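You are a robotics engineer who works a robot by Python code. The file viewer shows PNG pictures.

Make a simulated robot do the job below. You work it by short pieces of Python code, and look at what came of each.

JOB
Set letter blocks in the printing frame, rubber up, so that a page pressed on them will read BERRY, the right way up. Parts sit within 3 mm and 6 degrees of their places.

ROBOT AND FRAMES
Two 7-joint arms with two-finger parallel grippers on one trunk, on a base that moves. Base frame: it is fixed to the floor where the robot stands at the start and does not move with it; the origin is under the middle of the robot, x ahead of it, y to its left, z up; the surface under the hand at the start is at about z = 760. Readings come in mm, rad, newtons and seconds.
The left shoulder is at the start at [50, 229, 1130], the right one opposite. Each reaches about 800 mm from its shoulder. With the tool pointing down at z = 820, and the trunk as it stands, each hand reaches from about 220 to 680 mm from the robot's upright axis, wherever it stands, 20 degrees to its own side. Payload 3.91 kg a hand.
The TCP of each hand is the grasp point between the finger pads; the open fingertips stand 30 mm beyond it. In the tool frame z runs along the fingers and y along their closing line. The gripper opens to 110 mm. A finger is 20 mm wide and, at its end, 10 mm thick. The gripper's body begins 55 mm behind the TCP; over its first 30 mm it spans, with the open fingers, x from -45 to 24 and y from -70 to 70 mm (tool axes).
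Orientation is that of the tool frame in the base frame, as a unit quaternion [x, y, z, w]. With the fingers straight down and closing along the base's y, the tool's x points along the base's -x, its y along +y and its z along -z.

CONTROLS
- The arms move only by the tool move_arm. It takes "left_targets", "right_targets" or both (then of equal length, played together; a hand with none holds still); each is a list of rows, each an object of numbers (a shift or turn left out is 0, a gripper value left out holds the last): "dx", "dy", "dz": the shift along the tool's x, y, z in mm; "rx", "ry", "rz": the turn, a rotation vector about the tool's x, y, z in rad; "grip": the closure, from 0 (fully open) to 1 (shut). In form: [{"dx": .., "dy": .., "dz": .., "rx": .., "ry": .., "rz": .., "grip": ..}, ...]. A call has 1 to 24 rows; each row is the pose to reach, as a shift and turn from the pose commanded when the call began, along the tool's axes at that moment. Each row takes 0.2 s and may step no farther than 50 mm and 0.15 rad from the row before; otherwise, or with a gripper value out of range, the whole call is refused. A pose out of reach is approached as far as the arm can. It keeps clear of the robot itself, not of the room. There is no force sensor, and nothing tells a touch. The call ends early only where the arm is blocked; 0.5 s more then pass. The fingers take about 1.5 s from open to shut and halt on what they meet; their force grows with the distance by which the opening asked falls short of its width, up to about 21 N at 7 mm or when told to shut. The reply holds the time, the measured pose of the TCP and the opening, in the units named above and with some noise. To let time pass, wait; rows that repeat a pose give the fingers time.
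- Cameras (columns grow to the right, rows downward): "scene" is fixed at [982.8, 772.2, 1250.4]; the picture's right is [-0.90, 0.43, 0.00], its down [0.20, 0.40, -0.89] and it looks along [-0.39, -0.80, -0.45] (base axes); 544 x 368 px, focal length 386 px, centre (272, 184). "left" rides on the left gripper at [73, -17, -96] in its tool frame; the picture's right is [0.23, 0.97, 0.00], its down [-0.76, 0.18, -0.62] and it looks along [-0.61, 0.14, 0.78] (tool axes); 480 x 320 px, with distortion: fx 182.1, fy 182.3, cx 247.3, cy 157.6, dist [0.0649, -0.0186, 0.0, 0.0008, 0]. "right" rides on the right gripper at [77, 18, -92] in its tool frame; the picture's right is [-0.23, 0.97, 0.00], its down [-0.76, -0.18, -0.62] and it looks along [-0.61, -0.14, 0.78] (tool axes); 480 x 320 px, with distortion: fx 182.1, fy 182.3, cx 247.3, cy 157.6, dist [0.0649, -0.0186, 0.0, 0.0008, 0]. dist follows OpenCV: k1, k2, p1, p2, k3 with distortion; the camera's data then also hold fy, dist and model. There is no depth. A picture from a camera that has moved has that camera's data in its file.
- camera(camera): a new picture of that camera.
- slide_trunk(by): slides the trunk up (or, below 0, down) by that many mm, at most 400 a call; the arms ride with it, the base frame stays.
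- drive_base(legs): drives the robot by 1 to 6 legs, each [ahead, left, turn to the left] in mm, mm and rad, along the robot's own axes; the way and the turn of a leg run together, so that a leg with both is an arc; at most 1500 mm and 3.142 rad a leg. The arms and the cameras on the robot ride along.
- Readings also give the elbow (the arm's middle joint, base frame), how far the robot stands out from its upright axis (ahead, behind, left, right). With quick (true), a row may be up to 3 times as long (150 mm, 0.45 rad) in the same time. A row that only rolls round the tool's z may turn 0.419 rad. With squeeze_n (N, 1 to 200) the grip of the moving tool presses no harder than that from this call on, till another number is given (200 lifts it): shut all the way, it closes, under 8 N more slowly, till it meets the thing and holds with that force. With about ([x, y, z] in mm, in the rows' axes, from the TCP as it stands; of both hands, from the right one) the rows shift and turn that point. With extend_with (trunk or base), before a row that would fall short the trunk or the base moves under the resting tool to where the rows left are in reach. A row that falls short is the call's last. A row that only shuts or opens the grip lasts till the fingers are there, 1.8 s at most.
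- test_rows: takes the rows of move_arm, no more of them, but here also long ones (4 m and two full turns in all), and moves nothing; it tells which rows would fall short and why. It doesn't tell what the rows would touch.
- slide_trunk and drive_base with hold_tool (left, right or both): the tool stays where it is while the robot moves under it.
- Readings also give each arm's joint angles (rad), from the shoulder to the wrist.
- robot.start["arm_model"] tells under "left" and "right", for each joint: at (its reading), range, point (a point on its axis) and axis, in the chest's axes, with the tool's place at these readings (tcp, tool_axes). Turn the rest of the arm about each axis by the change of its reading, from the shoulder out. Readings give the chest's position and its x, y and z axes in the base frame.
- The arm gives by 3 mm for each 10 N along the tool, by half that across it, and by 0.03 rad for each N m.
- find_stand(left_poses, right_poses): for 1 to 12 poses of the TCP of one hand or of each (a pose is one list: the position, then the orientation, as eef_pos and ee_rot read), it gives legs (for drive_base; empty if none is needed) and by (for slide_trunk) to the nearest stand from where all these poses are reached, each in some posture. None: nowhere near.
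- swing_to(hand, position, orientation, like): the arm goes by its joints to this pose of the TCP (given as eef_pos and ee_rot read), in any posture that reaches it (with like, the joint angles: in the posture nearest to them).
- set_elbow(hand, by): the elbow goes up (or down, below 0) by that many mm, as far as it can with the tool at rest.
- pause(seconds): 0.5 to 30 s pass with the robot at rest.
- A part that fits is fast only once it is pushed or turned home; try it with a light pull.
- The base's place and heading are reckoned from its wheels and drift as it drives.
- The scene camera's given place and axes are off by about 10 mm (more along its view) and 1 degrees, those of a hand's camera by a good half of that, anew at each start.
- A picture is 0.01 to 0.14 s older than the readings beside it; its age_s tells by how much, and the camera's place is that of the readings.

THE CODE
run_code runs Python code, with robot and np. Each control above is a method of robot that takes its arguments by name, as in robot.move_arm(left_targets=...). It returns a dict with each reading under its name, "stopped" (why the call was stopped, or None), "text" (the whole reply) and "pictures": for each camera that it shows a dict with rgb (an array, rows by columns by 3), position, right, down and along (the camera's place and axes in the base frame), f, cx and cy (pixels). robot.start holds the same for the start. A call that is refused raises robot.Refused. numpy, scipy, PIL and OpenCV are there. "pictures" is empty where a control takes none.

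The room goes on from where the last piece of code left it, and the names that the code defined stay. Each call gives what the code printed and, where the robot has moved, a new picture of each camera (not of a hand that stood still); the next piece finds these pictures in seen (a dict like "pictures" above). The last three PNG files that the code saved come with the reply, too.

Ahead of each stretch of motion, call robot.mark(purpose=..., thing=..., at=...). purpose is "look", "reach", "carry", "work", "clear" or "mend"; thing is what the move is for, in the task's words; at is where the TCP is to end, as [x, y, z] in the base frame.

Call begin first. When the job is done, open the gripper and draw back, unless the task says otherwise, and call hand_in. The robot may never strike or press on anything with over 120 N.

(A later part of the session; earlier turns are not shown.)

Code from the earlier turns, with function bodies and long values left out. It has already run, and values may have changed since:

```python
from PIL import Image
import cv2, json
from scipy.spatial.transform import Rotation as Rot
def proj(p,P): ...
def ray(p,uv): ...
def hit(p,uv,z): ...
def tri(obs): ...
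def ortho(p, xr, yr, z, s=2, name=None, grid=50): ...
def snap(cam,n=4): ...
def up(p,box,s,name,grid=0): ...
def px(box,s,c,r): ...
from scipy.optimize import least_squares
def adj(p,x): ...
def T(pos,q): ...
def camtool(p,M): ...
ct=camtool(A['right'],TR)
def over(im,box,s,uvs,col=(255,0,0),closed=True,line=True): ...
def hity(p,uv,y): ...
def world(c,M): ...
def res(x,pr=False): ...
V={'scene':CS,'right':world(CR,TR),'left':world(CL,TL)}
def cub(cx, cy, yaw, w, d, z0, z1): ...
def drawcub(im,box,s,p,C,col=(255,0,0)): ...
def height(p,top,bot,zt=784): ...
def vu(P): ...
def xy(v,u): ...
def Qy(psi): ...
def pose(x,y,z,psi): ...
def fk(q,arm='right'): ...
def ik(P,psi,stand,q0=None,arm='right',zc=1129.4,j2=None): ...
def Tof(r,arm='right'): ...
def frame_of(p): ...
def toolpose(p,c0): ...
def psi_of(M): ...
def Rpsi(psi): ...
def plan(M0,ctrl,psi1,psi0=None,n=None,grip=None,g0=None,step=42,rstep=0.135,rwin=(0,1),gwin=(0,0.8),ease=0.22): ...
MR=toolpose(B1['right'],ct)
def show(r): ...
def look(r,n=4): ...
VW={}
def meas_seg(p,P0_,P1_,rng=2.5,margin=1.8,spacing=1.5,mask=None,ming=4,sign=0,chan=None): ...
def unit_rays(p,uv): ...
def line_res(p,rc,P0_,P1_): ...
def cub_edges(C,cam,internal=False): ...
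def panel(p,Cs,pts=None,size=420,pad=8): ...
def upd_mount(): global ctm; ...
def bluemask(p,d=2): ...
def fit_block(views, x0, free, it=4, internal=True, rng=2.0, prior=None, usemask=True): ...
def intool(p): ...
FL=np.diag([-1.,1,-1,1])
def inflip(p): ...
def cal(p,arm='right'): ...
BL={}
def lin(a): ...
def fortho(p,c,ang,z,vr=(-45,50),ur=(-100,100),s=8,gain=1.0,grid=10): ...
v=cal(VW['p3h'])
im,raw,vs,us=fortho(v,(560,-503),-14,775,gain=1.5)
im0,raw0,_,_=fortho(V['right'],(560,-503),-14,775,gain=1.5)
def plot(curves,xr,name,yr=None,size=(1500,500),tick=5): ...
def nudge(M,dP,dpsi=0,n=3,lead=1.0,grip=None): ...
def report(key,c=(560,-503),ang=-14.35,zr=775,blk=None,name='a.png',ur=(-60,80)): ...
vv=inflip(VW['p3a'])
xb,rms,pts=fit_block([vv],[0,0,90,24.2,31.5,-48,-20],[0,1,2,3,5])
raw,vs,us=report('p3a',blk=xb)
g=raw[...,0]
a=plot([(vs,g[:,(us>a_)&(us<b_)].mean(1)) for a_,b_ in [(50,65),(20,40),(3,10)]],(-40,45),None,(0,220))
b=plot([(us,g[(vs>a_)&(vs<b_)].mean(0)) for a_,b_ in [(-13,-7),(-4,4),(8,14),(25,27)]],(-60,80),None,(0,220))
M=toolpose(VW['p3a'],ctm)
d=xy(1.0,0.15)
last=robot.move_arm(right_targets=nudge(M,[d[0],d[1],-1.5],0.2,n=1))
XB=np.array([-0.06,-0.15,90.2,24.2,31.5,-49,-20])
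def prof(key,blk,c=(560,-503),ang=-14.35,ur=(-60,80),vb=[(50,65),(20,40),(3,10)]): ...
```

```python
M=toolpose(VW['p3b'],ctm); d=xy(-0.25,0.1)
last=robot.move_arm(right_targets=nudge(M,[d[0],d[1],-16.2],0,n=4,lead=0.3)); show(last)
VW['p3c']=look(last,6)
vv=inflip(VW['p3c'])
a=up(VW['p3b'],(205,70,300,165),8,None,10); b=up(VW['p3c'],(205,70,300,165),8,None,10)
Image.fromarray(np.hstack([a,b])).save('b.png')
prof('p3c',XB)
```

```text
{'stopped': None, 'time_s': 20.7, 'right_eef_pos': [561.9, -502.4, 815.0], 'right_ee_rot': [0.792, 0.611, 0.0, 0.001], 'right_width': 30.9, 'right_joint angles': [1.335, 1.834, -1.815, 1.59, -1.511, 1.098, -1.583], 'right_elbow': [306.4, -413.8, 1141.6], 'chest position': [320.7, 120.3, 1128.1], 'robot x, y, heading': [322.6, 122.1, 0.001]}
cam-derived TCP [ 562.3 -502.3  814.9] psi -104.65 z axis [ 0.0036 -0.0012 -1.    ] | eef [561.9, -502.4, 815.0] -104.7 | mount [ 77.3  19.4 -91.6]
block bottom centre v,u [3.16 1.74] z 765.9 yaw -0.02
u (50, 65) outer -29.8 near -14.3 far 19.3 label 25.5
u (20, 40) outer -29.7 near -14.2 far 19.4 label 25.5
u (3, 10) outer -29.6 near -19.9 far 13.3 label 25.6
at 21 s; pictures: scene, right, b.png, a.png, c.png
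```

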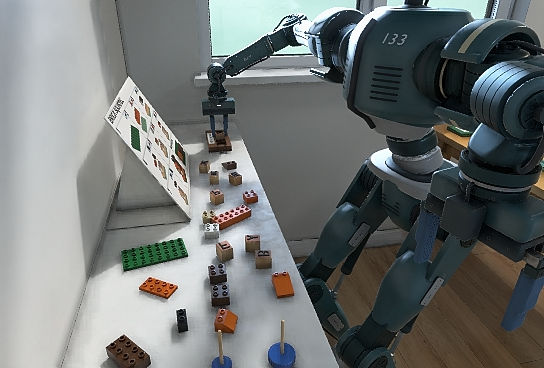

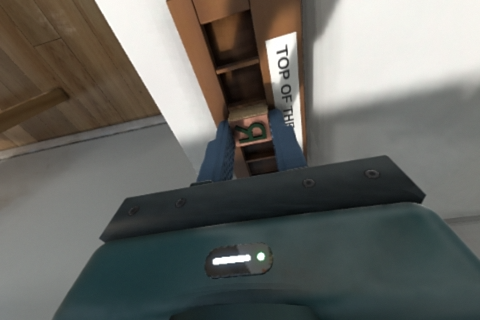

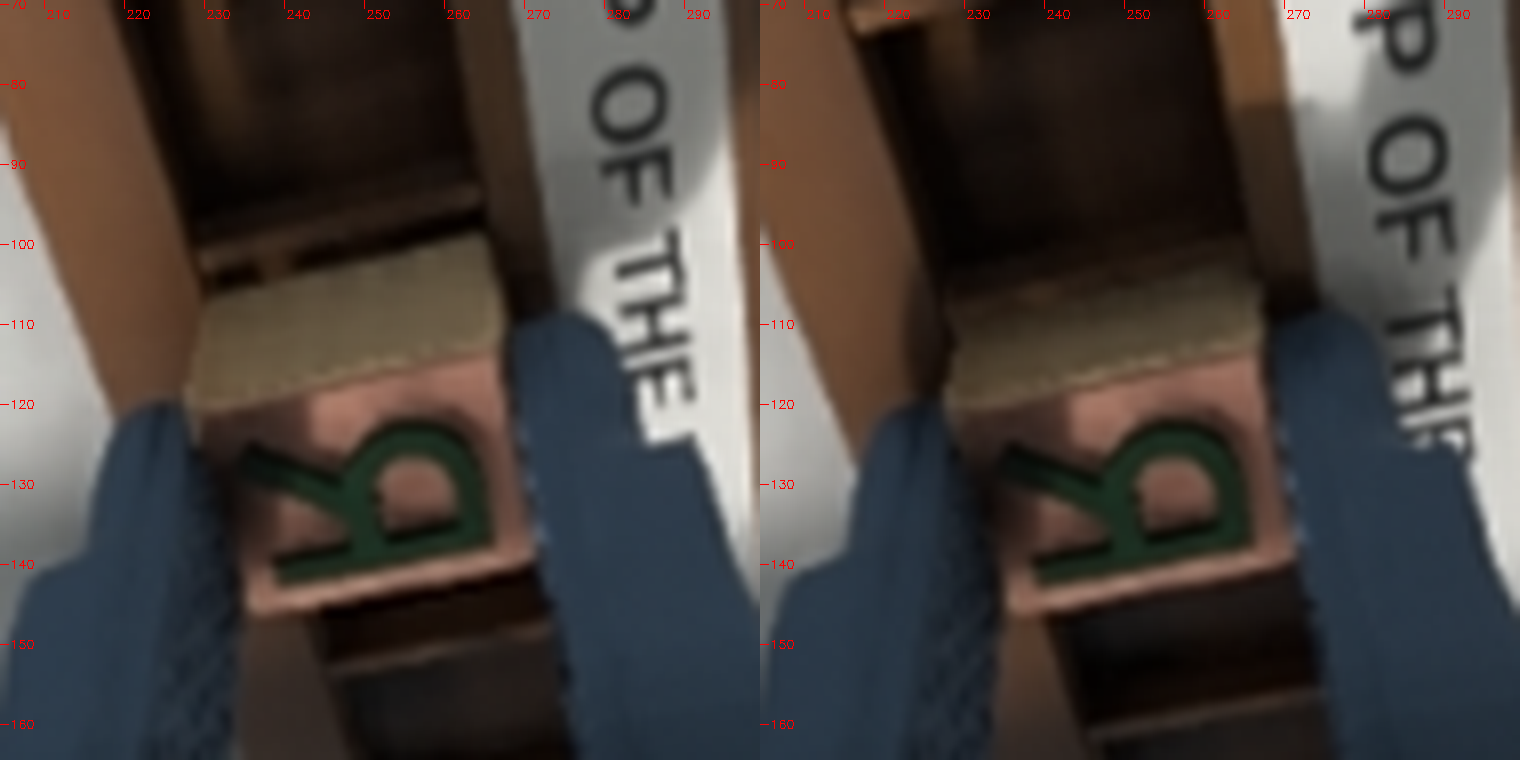

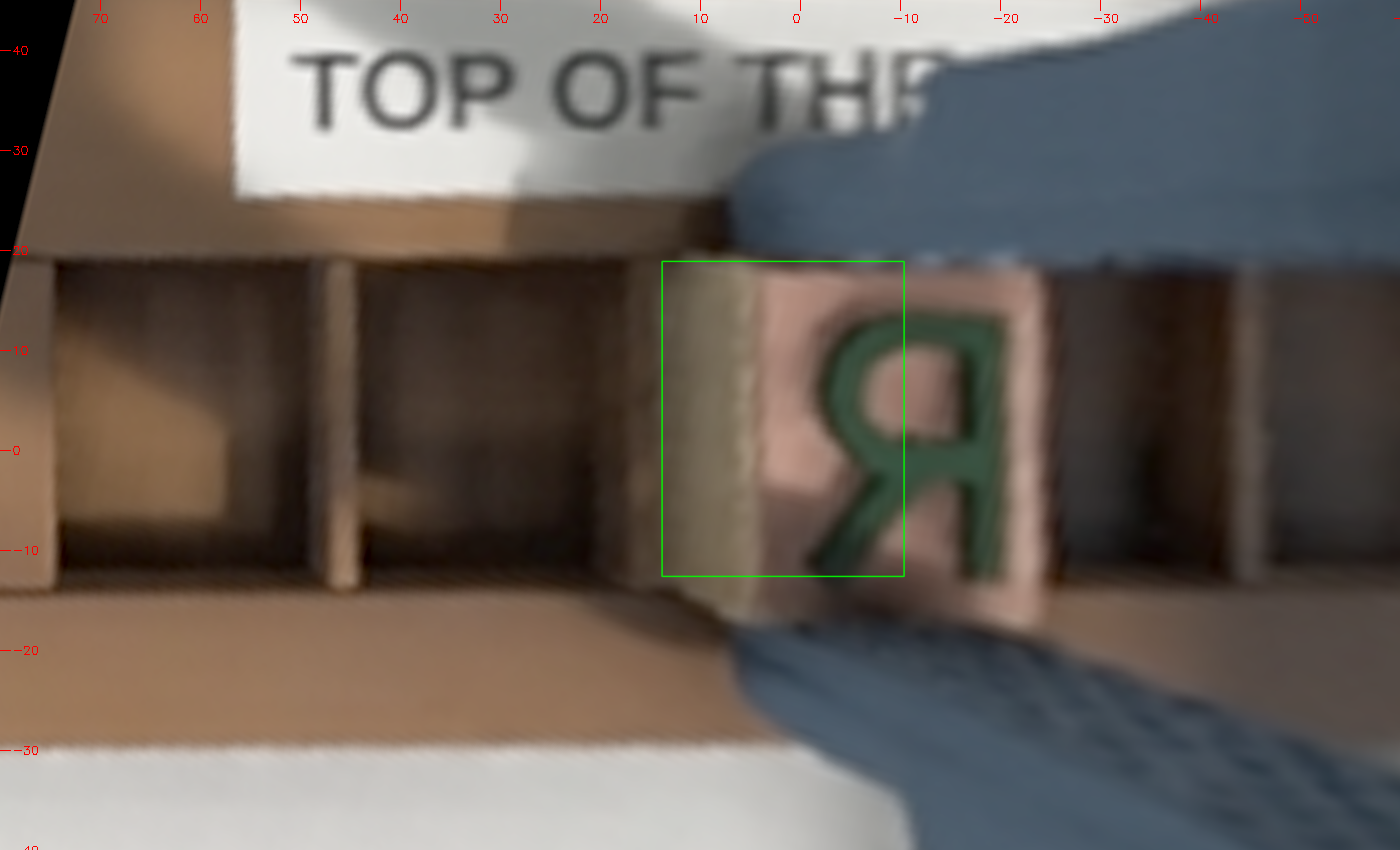

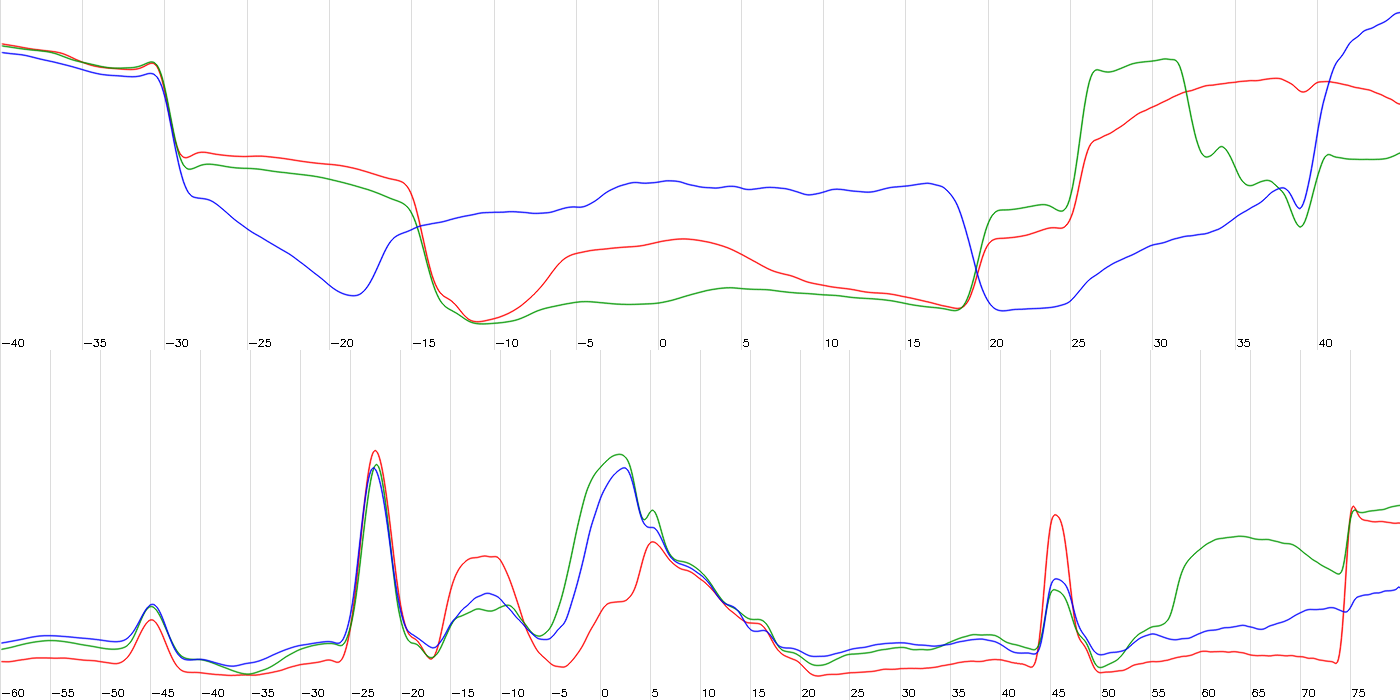

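```python
robot.mark(purpose='clear',thing='letter block R in the third pocket',at=[562,-502,862])
rows=[{'dz':-3.5},{'dz':-3.5,'grip':0.6},{'dz':-14},{'dz':-34},{'dz':-52}]
last=robot.move_arm(right_targets=rows); show(last)
VW['p3d']=look(last,6); upd_mount()
im,raw,vs,us=fortho(cal(VW['p3d']),(560,-503),-14.35,775,gain=1.4); Image.fromarray(im).save('a.png')
v=cal(VW['p3d'])
x,rms,pts=fit_block([v],[561,-502,-14.3,24.2,31.5,775,793.5],[0,1,2,3,4]); print(x.round(2),rms)
Image.fromarray(panel(v,[cub(*x)],pts[0],size=700,pad=20)).save('b.png')
```

```text
{'stopped': None, 'time_s': 22.5, 'right_eef_pos': [561.3, -503.3, 863.3], 'right_ee_rot': [0.792, 0.611, 0.0, 0.0], 'right_width': 43.9, 'right_joint angles': [1.401, 1.902, -1.709, 1.646, -1.534, 1.267, -1.583], 'right_elbow': [291.0, -407.7, 1142.0], 'chest position': [321.3, 118.6, 1130.4], 'robot x, y, heading': [322.7, 122.1, 0.001]}
cam-derived TCP [ 560.6 -503.3  862.5] psi -104.69 z axis [ 0.0043  0.0006 -1.    ] | eef [561.3, -503.3, 863.3] -104.7 | mount [ 77.   18.3 -91. ]
[ 562.6  -502.32  -14.72   25.82   31.58  775.    793.5 ] 0.20216253425315853
at 22 s; pictures: scene, right, a.png, b.png
```

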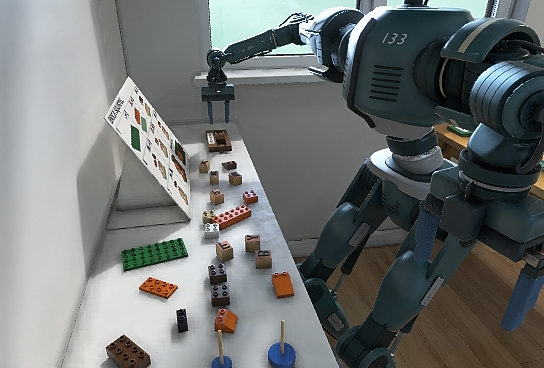

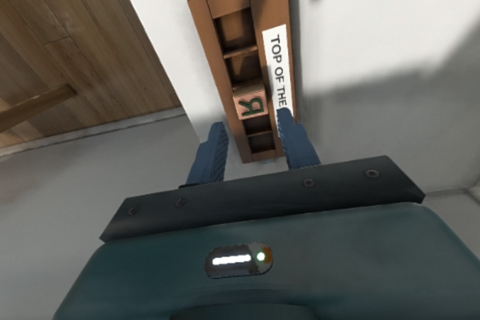

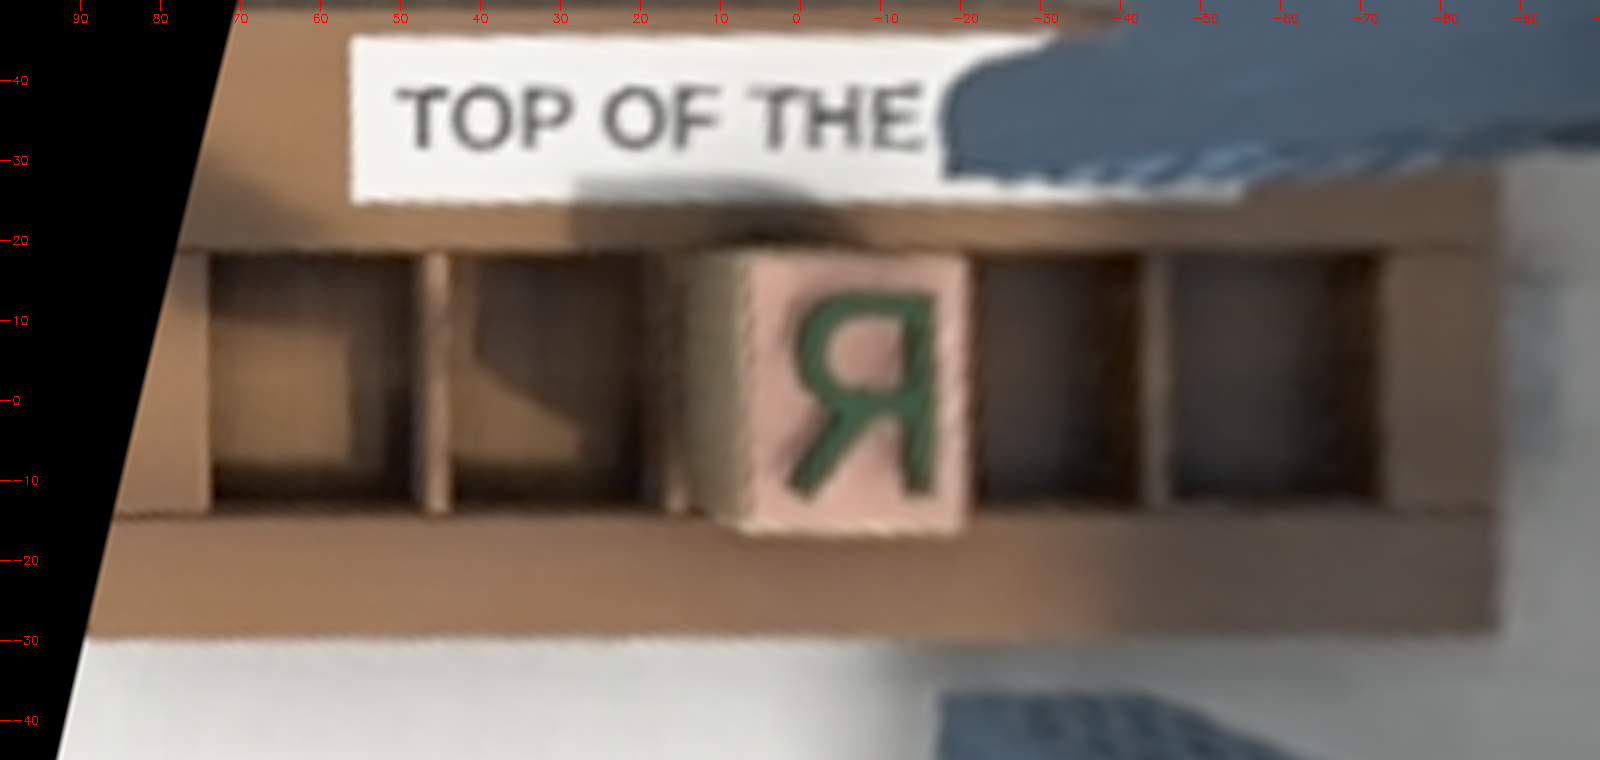

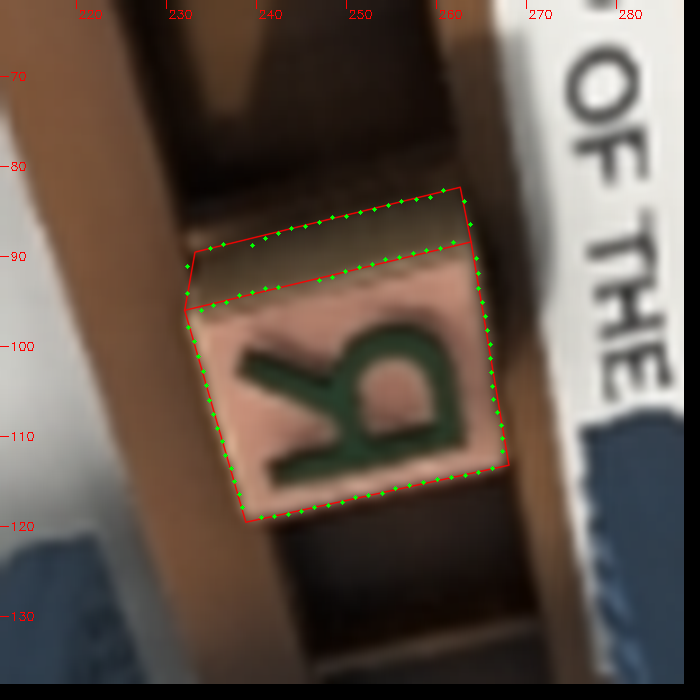

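```python
M=toolpose(VW['p3d'],ctm)
rows,W=plan(M,[(585,-430,895),(650,-150,900),(712,170,895),(717.5,193.5,860)],67.5,n=24,ease=0.14,grip=0.58,g0=0.6)
print(W.round()); print(np.abs(np.diff(np.r_[-104.7,W[:,3]])).max()*np.pi/180, np.linalg.norm(np.diff(W[:,:3],axis=0),axis=1).max())
print(robot.test_rows(right_targets=rows)['text'])
```

```text
[[ 564. -495.  866. -102.]
 [ 569. -479.  872.  -98.]
 [ 576. -454.  879.  -92.]
 [ 585. -422.  886.  -84.]
 [ 594. -389.  891.  -76.]
 [ 602. -356.  894.  -67.]
 [ 610. -322.  896.  -59.]
 [ 618. -289.  898.  -51.]
 [ 625. -255.  898.  -43.]
 [ 633. -222.  898.  -35.]
 [ 640. -188.  899.  -27.]
 [ 648. -155.  899.  -19.]
 [ 655. -121.  899.  -10.]
 [ 662.  -88.  899.   -2.]
 [ 668.  -54.  898.    6.]
 [ 675.  -20.  898.   14.]
 [ 682.   13.  897.   22.]
 [ 688.   47.  896.   30.]
 [ 695.   81.  894.   38.]
 [ 701.  114.  891.   47.]
 [ 708.  147.  884.   55.]
 [ 713.  172.  876.   61.]
 [ 716.  187.  867.   65.]
 [ 718.  194.  860.   68.]]
0.14208301681800445 34.3438043184149
every row is in reach
at 22 s; pictures: scene
```

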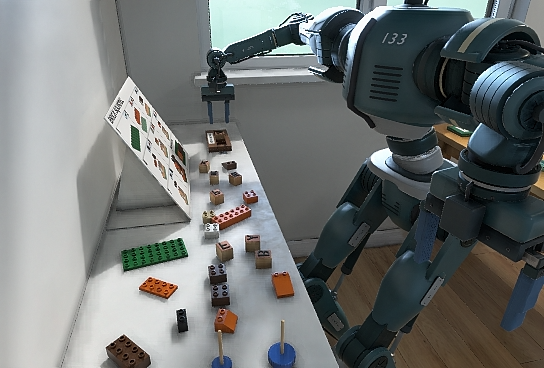

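```python
def target_row(M0,P,psi):
    d=M0[:3,:3].T@(np.array(P)-M0[:3,3]); rv=Rot.from_matrix(M0[:3,:3].T@Rpsi(psi)).as_rotvec()
    return dict(zip(['dx','dy','dz','rx','ry','rz'],[float(z) for z in np.r_[d,rv]]))
t=robot.test_rows(right_targets=rows[1::2]+[target_row(M,(717.5,193.5,805),70)])['text']; print(t)
if t.startswith('every'):
    robot.mark(purpose='reach',thing='letter block B',at=[717,193,805])
    last=robot.move_arm(right_targets=rows); show(last)
    VW['Bh']=look(last,5); upd_mount()
    v=cal(VW['Bh'])
    ortho(v,(660,790),(90,290),785,6,'a.png',grid=20)
    ims=[]
    for nm,x0 in {'B':[717.5,193.5,157.5],'Y':[714.5,133,-22]}.items():
        x,rms,pts=fit_block([v],x0+[24.5,31.5,756.5,785],[0,1,2],rng=3,it=3)
        x,rms,pts=fit_block([v],x,[0,1,2,3,4]); print(nm,x.round(2),rms); BL[nm]=x
        ims.append(panel(v,[cub(*x)],pts[0],size=600))
    Image.fromarray(np.hstack(ims)).save('b.png')
```

```text
every row is in reach
{'stopped': None, 'time_s': 27.7, 'right_eef_pos': [715.6, 194.6, 857.4], 'right_ee_rot': [-0.557, 0.831, 0.001, -0.003], 'right_width': 46.0, 'right_joint angles': [1.422, 0.038, -1.665, 1.532, -1.71, 1.468, -2.817], 'right_elbow': [679.8, -99.3, 1082.7], 'chest position': [321.3, 120.9, 1130.0], 'robot x, y, heading': [322.7, 122.1, 0.001]}
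cam-derived TCP [716.4 196.2 858.8] psi 67.64 z axis [-0.0077  0.0013 -1.    ] | eef [715.6, 194.6, 857.4] 67.67 | mount [ 75.7  19.  -92.8]
B [716.46 195.15 157.14  23.51  31.11 756.5  785.  ] 0.38826331128151315
Y [712.83 132.46 -21.6   23.    31.31 756.5  785.  ] 0.3816986976950515
at 28 s; pictures: scene, right, a.png, b.png
```

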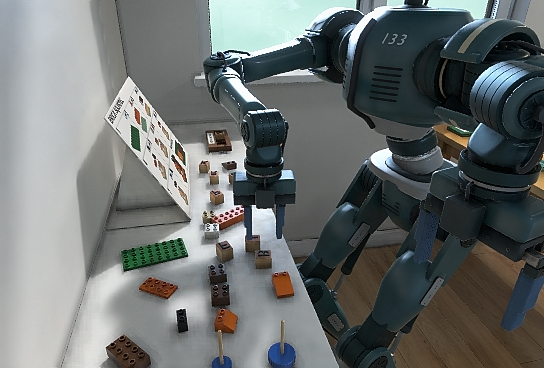

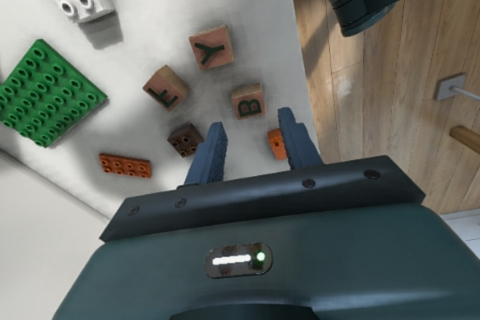

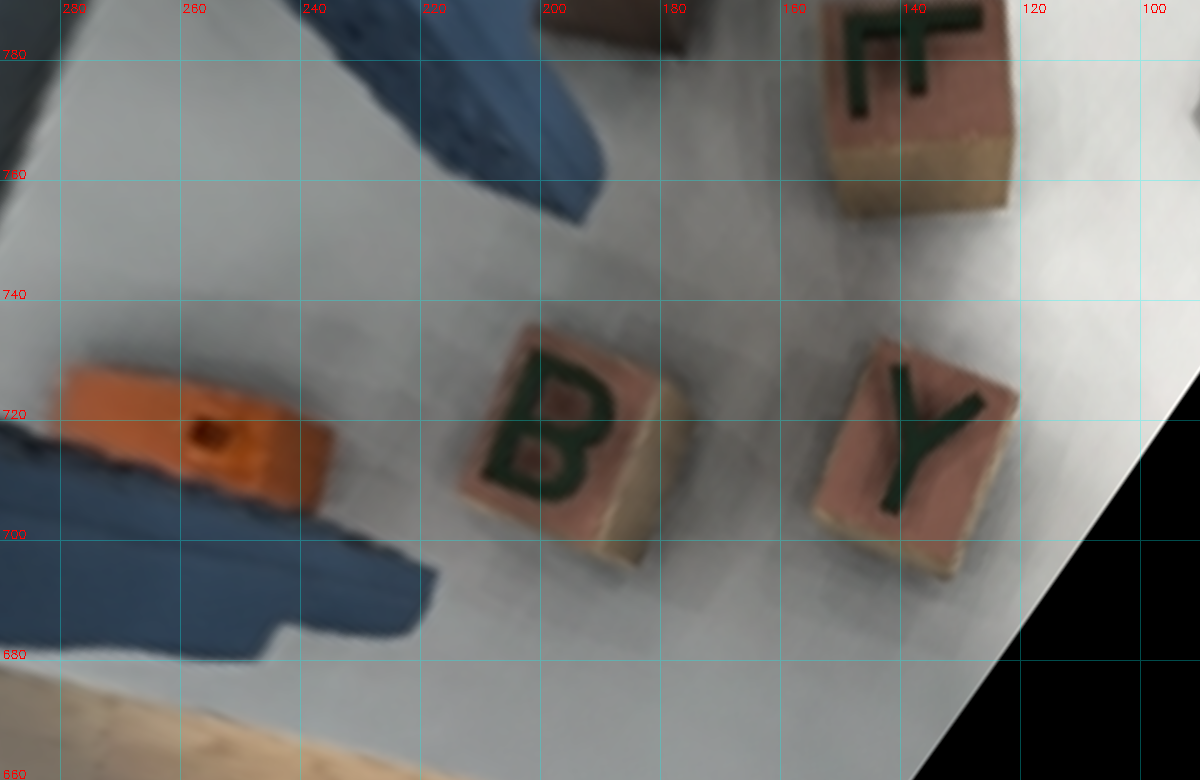

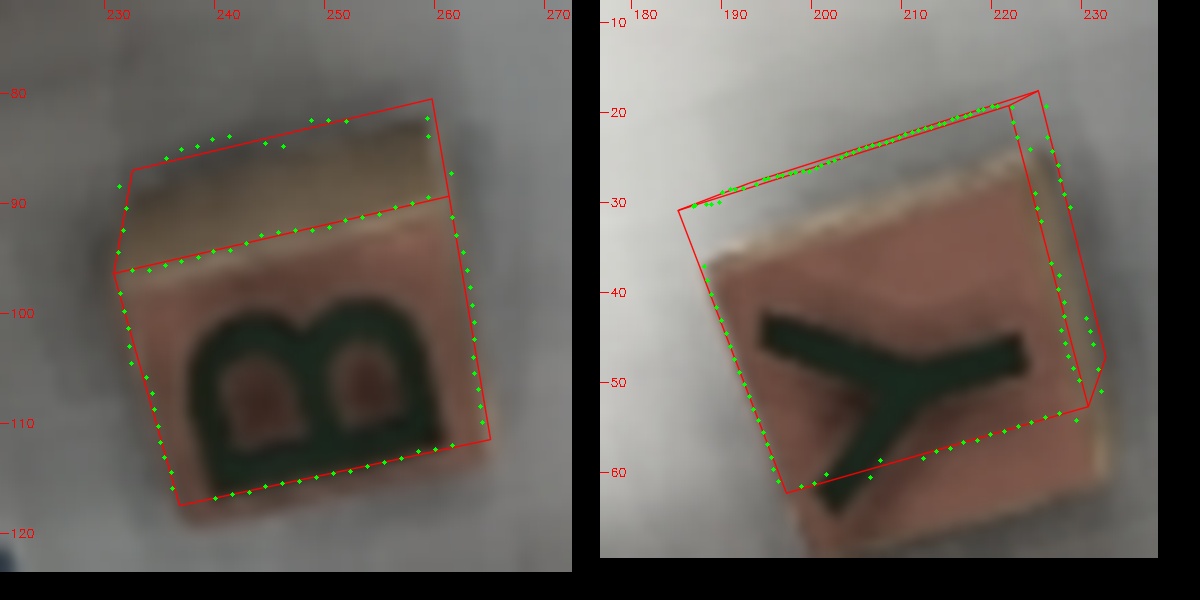

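```python
ims=[]
for nm,x0 in {'B':[717.2,196.2,157.5],'Y':[714.1,137.5,-22]}.items():
    x,rms,pts=fit_block([v],x0+[25,31.5,756.5,785],[0,1,2],rng=1.2,it=3); print(nm,x.round(2),rms); BL[nm]=x
    ims.append(panel(v,[cub(*x)],pts[0],size=600))
Image.fromarray(np.hstack(ims)).save('b.png')
M=toolpose(VW['Bh'],ctm); print(M[:3,3],psi_of(M))
```

```text
B [717.19 196.56 155.57  25.    31.5  756.5  785.  ] 0.4822403516086022
Y [714.83 137.58 -22.32  25.    31.5  756.5  785.  ] 0.46290287212331627
[715.18250355 196.36331242 858.64339627] 67.70138114077074
at 28 s; pictures: b.png
```

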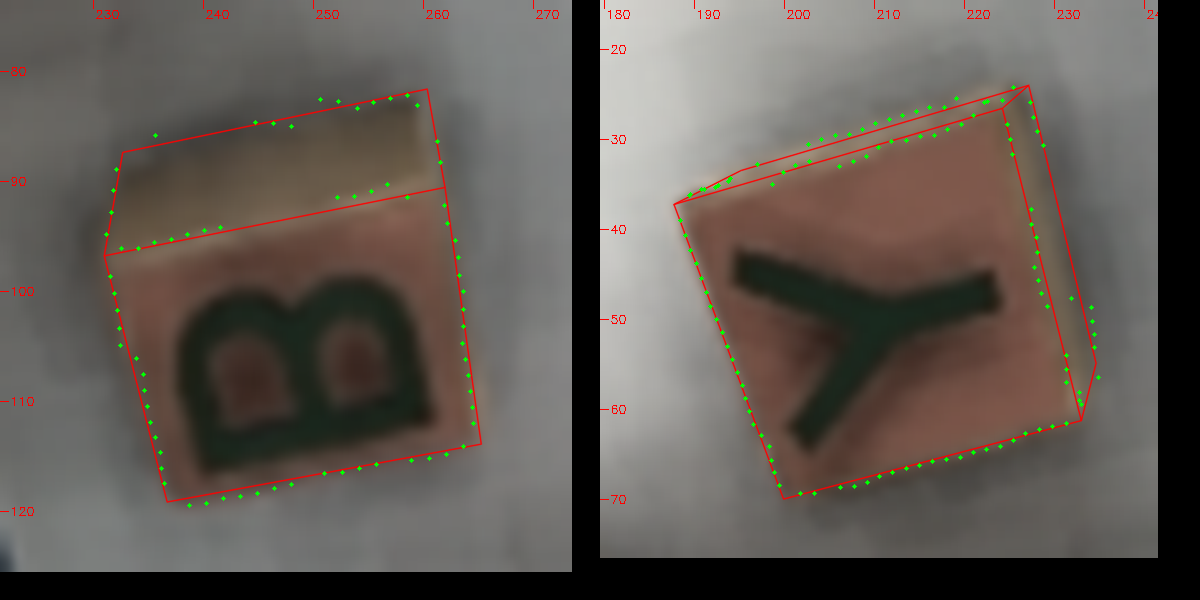

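```python
def grasp(key,x,zt=805.3):
    M=toolpose(VW[key],ctm); z=(M[2,3]+last['right_eef_pos'][2])/2
    tip=M[:3,3]+25*M[:3,2]; dpsi=(x[2]-90-psi_of(M)+180)%360-180
    rows=nudge(M,[x[0]-tip[0],x[1]-tip[1],zt-z],dpsi,n=4,lead=0.6); print(rows[-1])
    rows+=[dict(rows[-1]),dict(rows[-1],grip=1.0)]
    return robot.move_arm(right_targets=rows)
def inhand(key,name='a.png',x0=[0,-0.15,90.2,24.5,31.5,-48.7,-20]):
    vv=inflip(VW[key]); x,rms,pts=fit_block([vv],x0,[0,1,2,3,5],rng=1.5); print('in hand',x.round(2),rms)
    a=panel(vv,[cub(*x)],pts[0],size=700,pad=15); r_=inflip(VW['c1']); b=panel(r_,[cub(*x)],None,size=700,pad=15)
    Image.fromarray(np.hstack([a,b])).save(name); return x
xb=BL['B'].copy(); xb[2]=156.7
last=grasp('Bh',xb); show(last)
VW['Bg']=look(last,5); XB=inhand('Bg')
```

```text
{'dx': -1.1286, 'dy': -2.1578, 'dz': 52.7093, 'rx': -0.0, 'ry': -0.0001, 'rz': 0.0175}
{'stopped': None, 'time_s': 29.3, 'right_eef_pos': [717.8, 194.2, 805.5], 'right_ee_rot': [-0.548, 0.836, 0.0, -0.003], 'right_width': 30.9, 'right_joint angles': [1.34, 0.021, -1.733, 1.461, -1.778, 1.386, -2.826], 'right_elbow': [670.7, -97.7, 1056.3], 'chest position': [321.3, 121.0, 1130.0], 'robot x, y, heading': [322.7, 122.1, 0.001]}
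cam-derived TCP [719.7 196.3 805.4] psi 66.4 z axis [-0.0068 -0.0009 -1.    ] | eef [717.8, 194.2, 805.5] 66.49 | mount [ 74.7  18.3 -91.4]
in hand [  0.15  -0.18  90.68  24.    31.5  -48.29 -20.  ] 0.4674310385247192
at 29 s; pictures: scene, right, a.png
```

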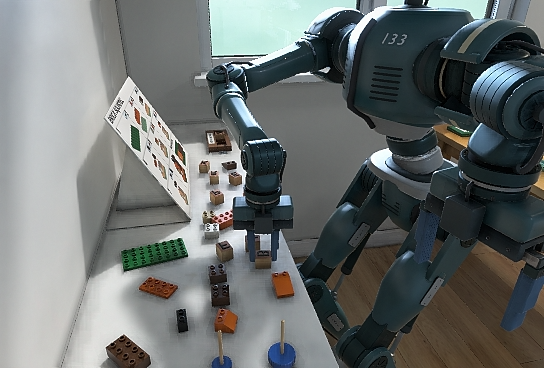

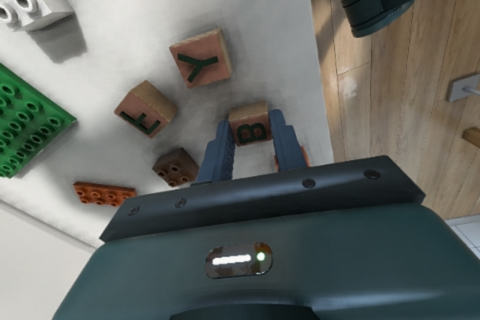

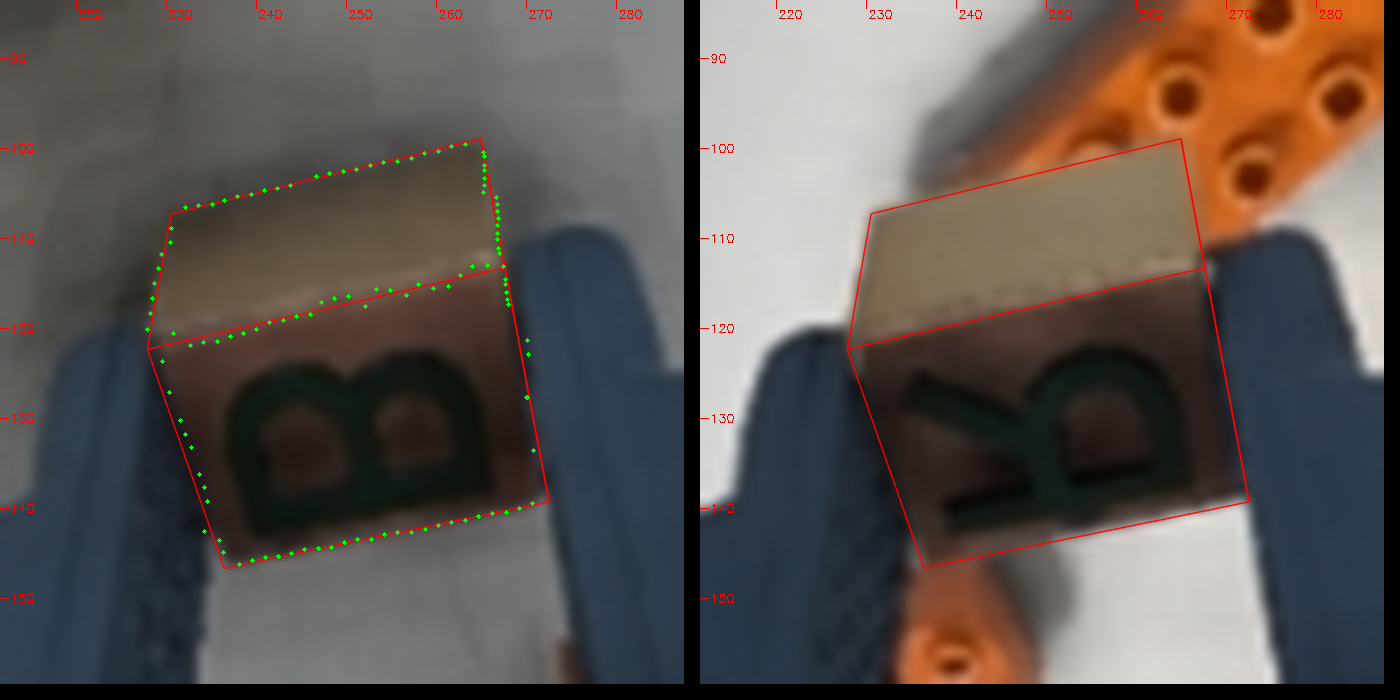

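```python
FA=-14.35; FC=np.array([561.6,-502.4]); EU=np.array([-np.sin(np.radians(FA)),np.cos(np.radians(FA))]); EV=np.array([EU[1],-EU[0]])
def pocket(k): return FC+(k-3)*30*EU
def Mnow(key):
    M=toolpose(VW[key],ctm); M[:3,3]=(M[:3,3]+np.array(last['right_eef_pos']))/2; return M
M=Mnow('Bg'); p=pocket(1)
rows,W=plan(M,[(M[0,3],M[1,3],880),(690,80,892),(590,-400,892),(p[0]+3,p[1]+10,890),(p[0],p[1],841)],-104.7,n=24,ease=0.12,rwin=(0.04,1))
print(W.round()); print(np.abs(np.diff(np.r_[66.5,W[:,3]])).max()*np.pi/180, np.linalg.norm(np.diff(W[:,:3],axis=0),axis=1).max())
print(robot.test_rows(right_targets=rows)['text'])
```

```text
[[ 718.  195.  817.   66.]
 [ 717.  191.  840.   64.]
 [ 713.  175.  870.   59.]
 [ 705.  140.  886.   51.]
 [ 696.  102.  888.   43.]
 [ 687.   63.  890.   34.]
 [ 679.   25.  891.   26.]
 [ 671.  -14.  891.   18.]
 [ 663.  -52.  892.   10.]
 [ 654.  -91.  892.    1.]
 [ 646. -130.  892.   -7.]
 [ 638. -168.  892.  -15.]
 [ 630. -207.  892.  -23.]
 [ 622. -245.  892.  -32.]
 [ 614. -284.  892.  -40.]
 [ 605. -323.  892.  -48.]
 [ 597. -361.  892.  -57.]
 [ 588. -400.  892.  -65.]
 [ 579. -438.  891.  -73.]
 [ 570. -476.  891.  -81.]
 [ 559. -514.  886.  -90.]
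 [ 551. -544.  871.  -97.]
 [ 548. -557.  852. -102.]
 [ 547. -561.  841. -105.]]
0.14438616229787932 39.45197028638218
every row is in reach
at 29 s; pictures: scene
```

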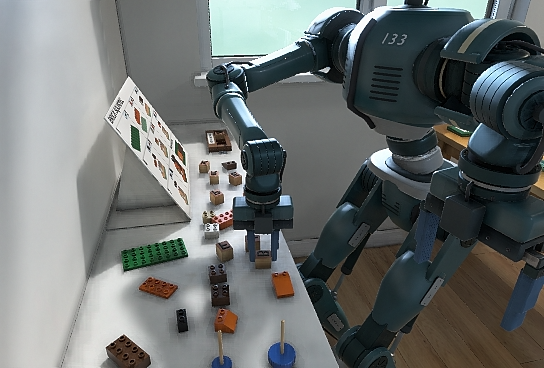

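```python
Rc=Rpsi(0)
def rz(a): return Rot.from_euler('z',a,degrees=True).as_matrix()
for M0,ps,nxt,dz_ in [(MR,-20,'R2h',0),(toolpose(VW['R2h'],ct),-20.3,'R2d',0),(toolpose(VW['R2g'],ct),-104,'c1',0),(toolpose(VW['c2'],ctm),-104,'p3d',-0.55),(toolpose(VW['p3d'],ctm),67.5,'Bg',-1.0)]:
    Rc=rz(dz_)@Rc@M0[:3,:3].T@Rpsi(ps); Mm=toolpose(VW[nxt],ctm)
    print(nxt,'cmd z',Rc[:,2].round(4),round(psi_of(Rc),2),'meas z',Mm[:3,2].round(4),round(psi_of(Mm),2))
# frame model: (kind, coordinate, from, to, sign)
def fr_lines(empty):
    L=[('v',-32.1,-85,85,'outer'),('v',22.8,-53,53,'labn'),('v',43.4,-53,53,'labf'),('u',55.6,25,41,'labl'),('u',-55.6,25,41,'labr'),('u',-88.2,-30,44,'endr'),('u',88.2,-30,44,'endl')]
    for k in empty:
        u=(k-3)*30; L+=[('v',-16.7,u-11,u+11,'near'),('v',16.7,u-11,u+11,'far')]
    if 5 in empty: L+=[('u',73.5,-14,14,'wl')]
    if 1 in empty: L+=[('u',-73.5,-14,14,'wr')]
    return L
def fr_pt(x,v_,u_):
    a=np.radians(x[3]); return np.array([x[0]+v_*np.cos(a)-u_*np.sin(a),x[1]+v_*np.sin(a)+u_*np.cos(a),x[2]])
def fr_seg(x,l,off={}):
    c=l[1]+off.get(l[4],0)
    return (fr_pt(x,c,l[2]),fr_pt(x,c,l[3])) if l[0]=='v' else (fr_pt(x,l[2],c),fr_pt(x,l[3],c))
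def polymask(p,Cs,d=2):
    m=np.zeros(p['rgb'].shape[:2],np.uint8)
    for C in Cs: cv2.fillConvexPoly(m,cv2.convexHull(np.round(proj(p,C)).astype(np.int32)),1)
    return cv2.dilate(m,np.ones((2*d+1,2*d+1),np.uint8))>0
def held_world(M,blk): return (cub(*blk)@FL[:3,:3].T)@M[:3,:3].T+M[:3,3]
OFF={}
def fit_frame(key,empty,blk=None,x0=None,free=[0,1,2,3],name=None):
    p=cal(VW[key]); M=toolpose(VW[key],ctm); x=np.array([*FC,775,FA]) if x0 is None else np.array(x0,float)
    Cs=[cub(*pocket(k),FA,26,32,775,794) for k in range(1,6) if k not in empty]
    if blk is not None: Cs.append(held_world(M,blk))
    m=bluemask(p,3)&(p['rgb'][...,2].astype(int)>25)
    m=cv2.dilate(cv2.morphologyEx(((p['rgb'][...,2].astype(float)>p['rgb'][...,0]*1.25+8)).astype(np.uint8),cv2.MORPH_OPEN,np.ones((3,3),np.uint8)),np.ones((7,7),np.uint8))>0
    if Cs: m|=polymask(p,Cs,3)
    yy,xx=np.mgrid[:320,:480]; m|=yy>199-(xx-125)*0.15-3
    L=fr_lines(empty)
    for it,rng in enumerate([3.5,2,1.3,1.3]):
        O=[]
        for l in L:
            a,b=fr_seg(x,l,OFF); uv=meas_seg(p,a,b,rng=rng,mask=m,margin=0.5,ming=6,spacing=2)
            if len(uv)>1: O.append((l,uv,unit_rays(p,uv)))
        def f(z):
            y=x.copy(); y[free]=z
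            return np.concatenate([line_res(p,rc,*fr_seg(y,l,OFF)) for l,uv,rc in O]+[[(y[2]-775)/1.5*0.5]])
        s=least_squares(f,x[free],loss='cauchy',f_scale=0.4); x[free]=s.x
    rep={}
    for l,uv,rc in O:
        P=hit(p,uv,x[2]); d=P[:,:2]-x[:2]; a=np.radians(x[3]); c=d@([np.cos(a),np.sin(a)] if l[0]=='v' else [-np.sin(a),np.cos(a)])
        rep.setdefault(l[4],[]).extend(c-l[1]-OFF.get(l[4],0))
    print(key,'frame',x.round(2),{k:(round(float(np.median(r_)),2),len(r_)) for k,r_ in rep.items()})
    return x,rep
R2X=np.array([-0.06,-0.15,90.3,24.2,31.5,-48.8,-20])
for key,emp,b in [('p3h',[1,2,3,4,5],R2X),('p3a',[1,2,3,4,5],R2X),('p3b',[1,2,3,4,5],R2X),('p3c',[1,2,4,5],R2X),('p3d',[1,2,4,5],None)]:
    x,rep=fit_frame(key,emp,b)
    if b is not None:
        Cw=held_world(toolpose(VW[key],ctm),b); d=Cw[4:].mean(0)-x[:3]; print('    block bottom rel. v,u,z',(d[:2]@EV).round(2),(d[:2]@EU).round(2),d[2].round(2))
```

```text
R2h cmd z [-0.0006 -0.0036 -1.    ] -19.9 meas z [ 0.0043 -0.007  -1.    ] -19.85
R2d cmd z [-0.0065  0.001  -1.    ] -20.29 meas z [-0.0076 -0.0016 -1.    ] -20.32
c1 cmd z [-0.0004  0.0001 -1.    ] -103.93 meas z [ 0.0021 -0.0005 -1.    ] -104.04
p3d cmd z [-0.0024  0.0015 -1.    ] -104.56 meas z [ 0.0018  0.0019 -1.    ] -104.63
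Bg cmd z [-0.0042 -0.0004 -1.    ] 66.57 meas z [-0.0045 -0.0026 -1.    ] 66.46
p3h frame [ 561.43 -501.85  774.95  -14.28] {'outer': (0.02, 64), 'labn': (0.01, 32), 'labf': (0.0, 47), 'labl': (-0.12, 10), 'endr': (-0.17, 16), 'near': (0.01, 35), 'far': (0.0, 33), 'wl': (0.1, 18), 'wr': (0.01, 10)}
    block bottom rel. v,u,z -0.91 -1.08 26.81
p3a frame [ 560.48 -501.4   775.3   -14.37] {'outer': (0.02, 62), 'labn': (0.01, 28), 'labf': (0.0, 53), 'labl': (-0.18, 12), 'near': (0.01, 39), 'far': (0.01, 33), 'wl': (0.06, 21), 'wr': (-0.15, 11)}
    block bottom rel. v,u,z -0.87 0.1 3.62
p3b frame [ 561.14 -502.79  776.36  -14.21] {'outer': (0.02, 59), 'labn': (0.01, 28), 'labf': (-0.07, 53), 'labl': (-0.12, 12), 'near': (0.01, 39), 'far': (0.01, 33), 'wl': (0.06, 21), 'wr': (-0.16, 11)}
    block bottom rel. v,u,z 0.19 -0.22 2.95
p3c frame [ 562.82 -502.8   775.79  -14.22] {'outer': (0.02, 53), 'labn': (0.01, 26), 'labf': (0.01, 52), 'labl': (-0.1, 13), 'near': (0.01, 43), 'far': (0.01, 34), 'wl': (0.11, 21)}
    block bottom rel. v,u,z 0.43 0.66 -9.82
p3d frame [ 562.2  -502.9   774.81  -14.22] {'outer': (0.02, 82), 'labn': (0.01, 39), 'labf': (-0.08, 38), 'labl': (-0.06, 10), 'endr': (-0.18, 20), 'near': (0.02, 37), 'far': (0.02, 41), 'wl': (0.07, 17), 'wr': (0.17, 10)}
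at 29 s; pictures: none, as the robot has not moved
```

```python
def Mcmd(key):
    M=Mnow(key); M[:3,:3]=Rc; return M
def go(rows):
    global Rc,last
    last=robot.move_arm(right_targets=rows); show(last)
    l=rows[-1]; Rc=Rc@Rot.from_rotvec([l.get('rx',0),l.get('ry',0),l.get('rz',0)]).as_matrix()
    return last
def offset(key,k,empty,blk):
    x,rep=fit_frame(key,empty,blk); M=toolpose(VW[key],ctm); Cw=held_world(M,blk)
    d=Cw[4:].mean(0)-fr_pt(x,0,(k-3)*30); t=Cw[4]-Cw[7]; dy=np.degrees(np.arctan2(t[1],t[0]))-x[3]
    o=np.array([d[:2]@EV,d[:2]@EU,d[2],dy]); print('   block bottom rel. pocket v,u,z,yaw',o.round(2))
    report(key,c=fr_pt(x,0,(k-3)*30)[:2],ang=x[3],zr=x[2],blk=blk,ur=(-50,85))
    return o
FA=-14.27; FC=np.array([561.6,-502.4]); EU=np.array([-np.sin(np.radians(FA)),np.cos(np.radians(FA))]); EV=np.array([EU[1],-EU[0]])
M=Mcmd('Bg'); p=pocket(1)
rows,W=plan(M,[(M[0,3],M[1,3],880),(690,80,892),(590,-400,892),(p[0]+3,p[1]+10,890),(p[0],p[1],841)],-104.55,n=24,ease=0.12,rwin=(0.04,1))
robot.mark(purpose='carry',thing='letter block B to the first (rightmost) pocket of the printing frame',at=[float(p[0]),float(p[1]),814])
go(rows); VW['p1h']=look(last,5); upd_mount()
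XB=inhand('p1h','b.png'); o=offset('p1h',1,[1,2,4,5],np.array([0.15,-0.15,90.3,24.2,31.5,-48.5,-20]))
```

```text
{'stopped': None, 'time_s': 34.7, 'right_eef_pos': [548.1, -562.8, 841.6], 'right_ee_rot': [0.791, 0.612, 0.0, 0.001], 'right_width': 31.2, 'right_joint angles': [1.415, 1.834, -1.81, 1.375, -1.449, 1.199, -1.805], 'right_elbow': [306.9, -413.5, 1139.3], 'chest position': [322.4, 120.6, 1133.3], 'robot x, y, heading': [322.7, 122.1, 0.001]}
cam-derived TCP [ 545.8 -560.5  842.2] psi -104.42 z axis [ 0.002  -0.0002 -1.    ] | eef [548.1, -562.8, 841.6] -104.54 | mount [ 78.8  16.4 -92.3]
in hand [  0.5   -0.56  89.76  23.7   31.5  -49.95 -20.  ] 0.33775641347277774
p1h frame [ 561.28 -501.32  776.3   -14.17] {'outer': (0.01, 77), 'labn': (0.08, 57), 'labf': (-0.07, 55), 'labr': (0.01, 9), 'endr': (-0.3, 2), 'far': (0.1, 15), 'near': (0.01, 16)}
   block bottom rel. pocket v,u,z,yaw [ 0.57 -0.97 17.24  0.1 ]
block bottom centre v,u [ 0.57 -0.97] z 793.5 yaw 0.1
at 35 s; pictures: scene, right, b.png, a.png
```

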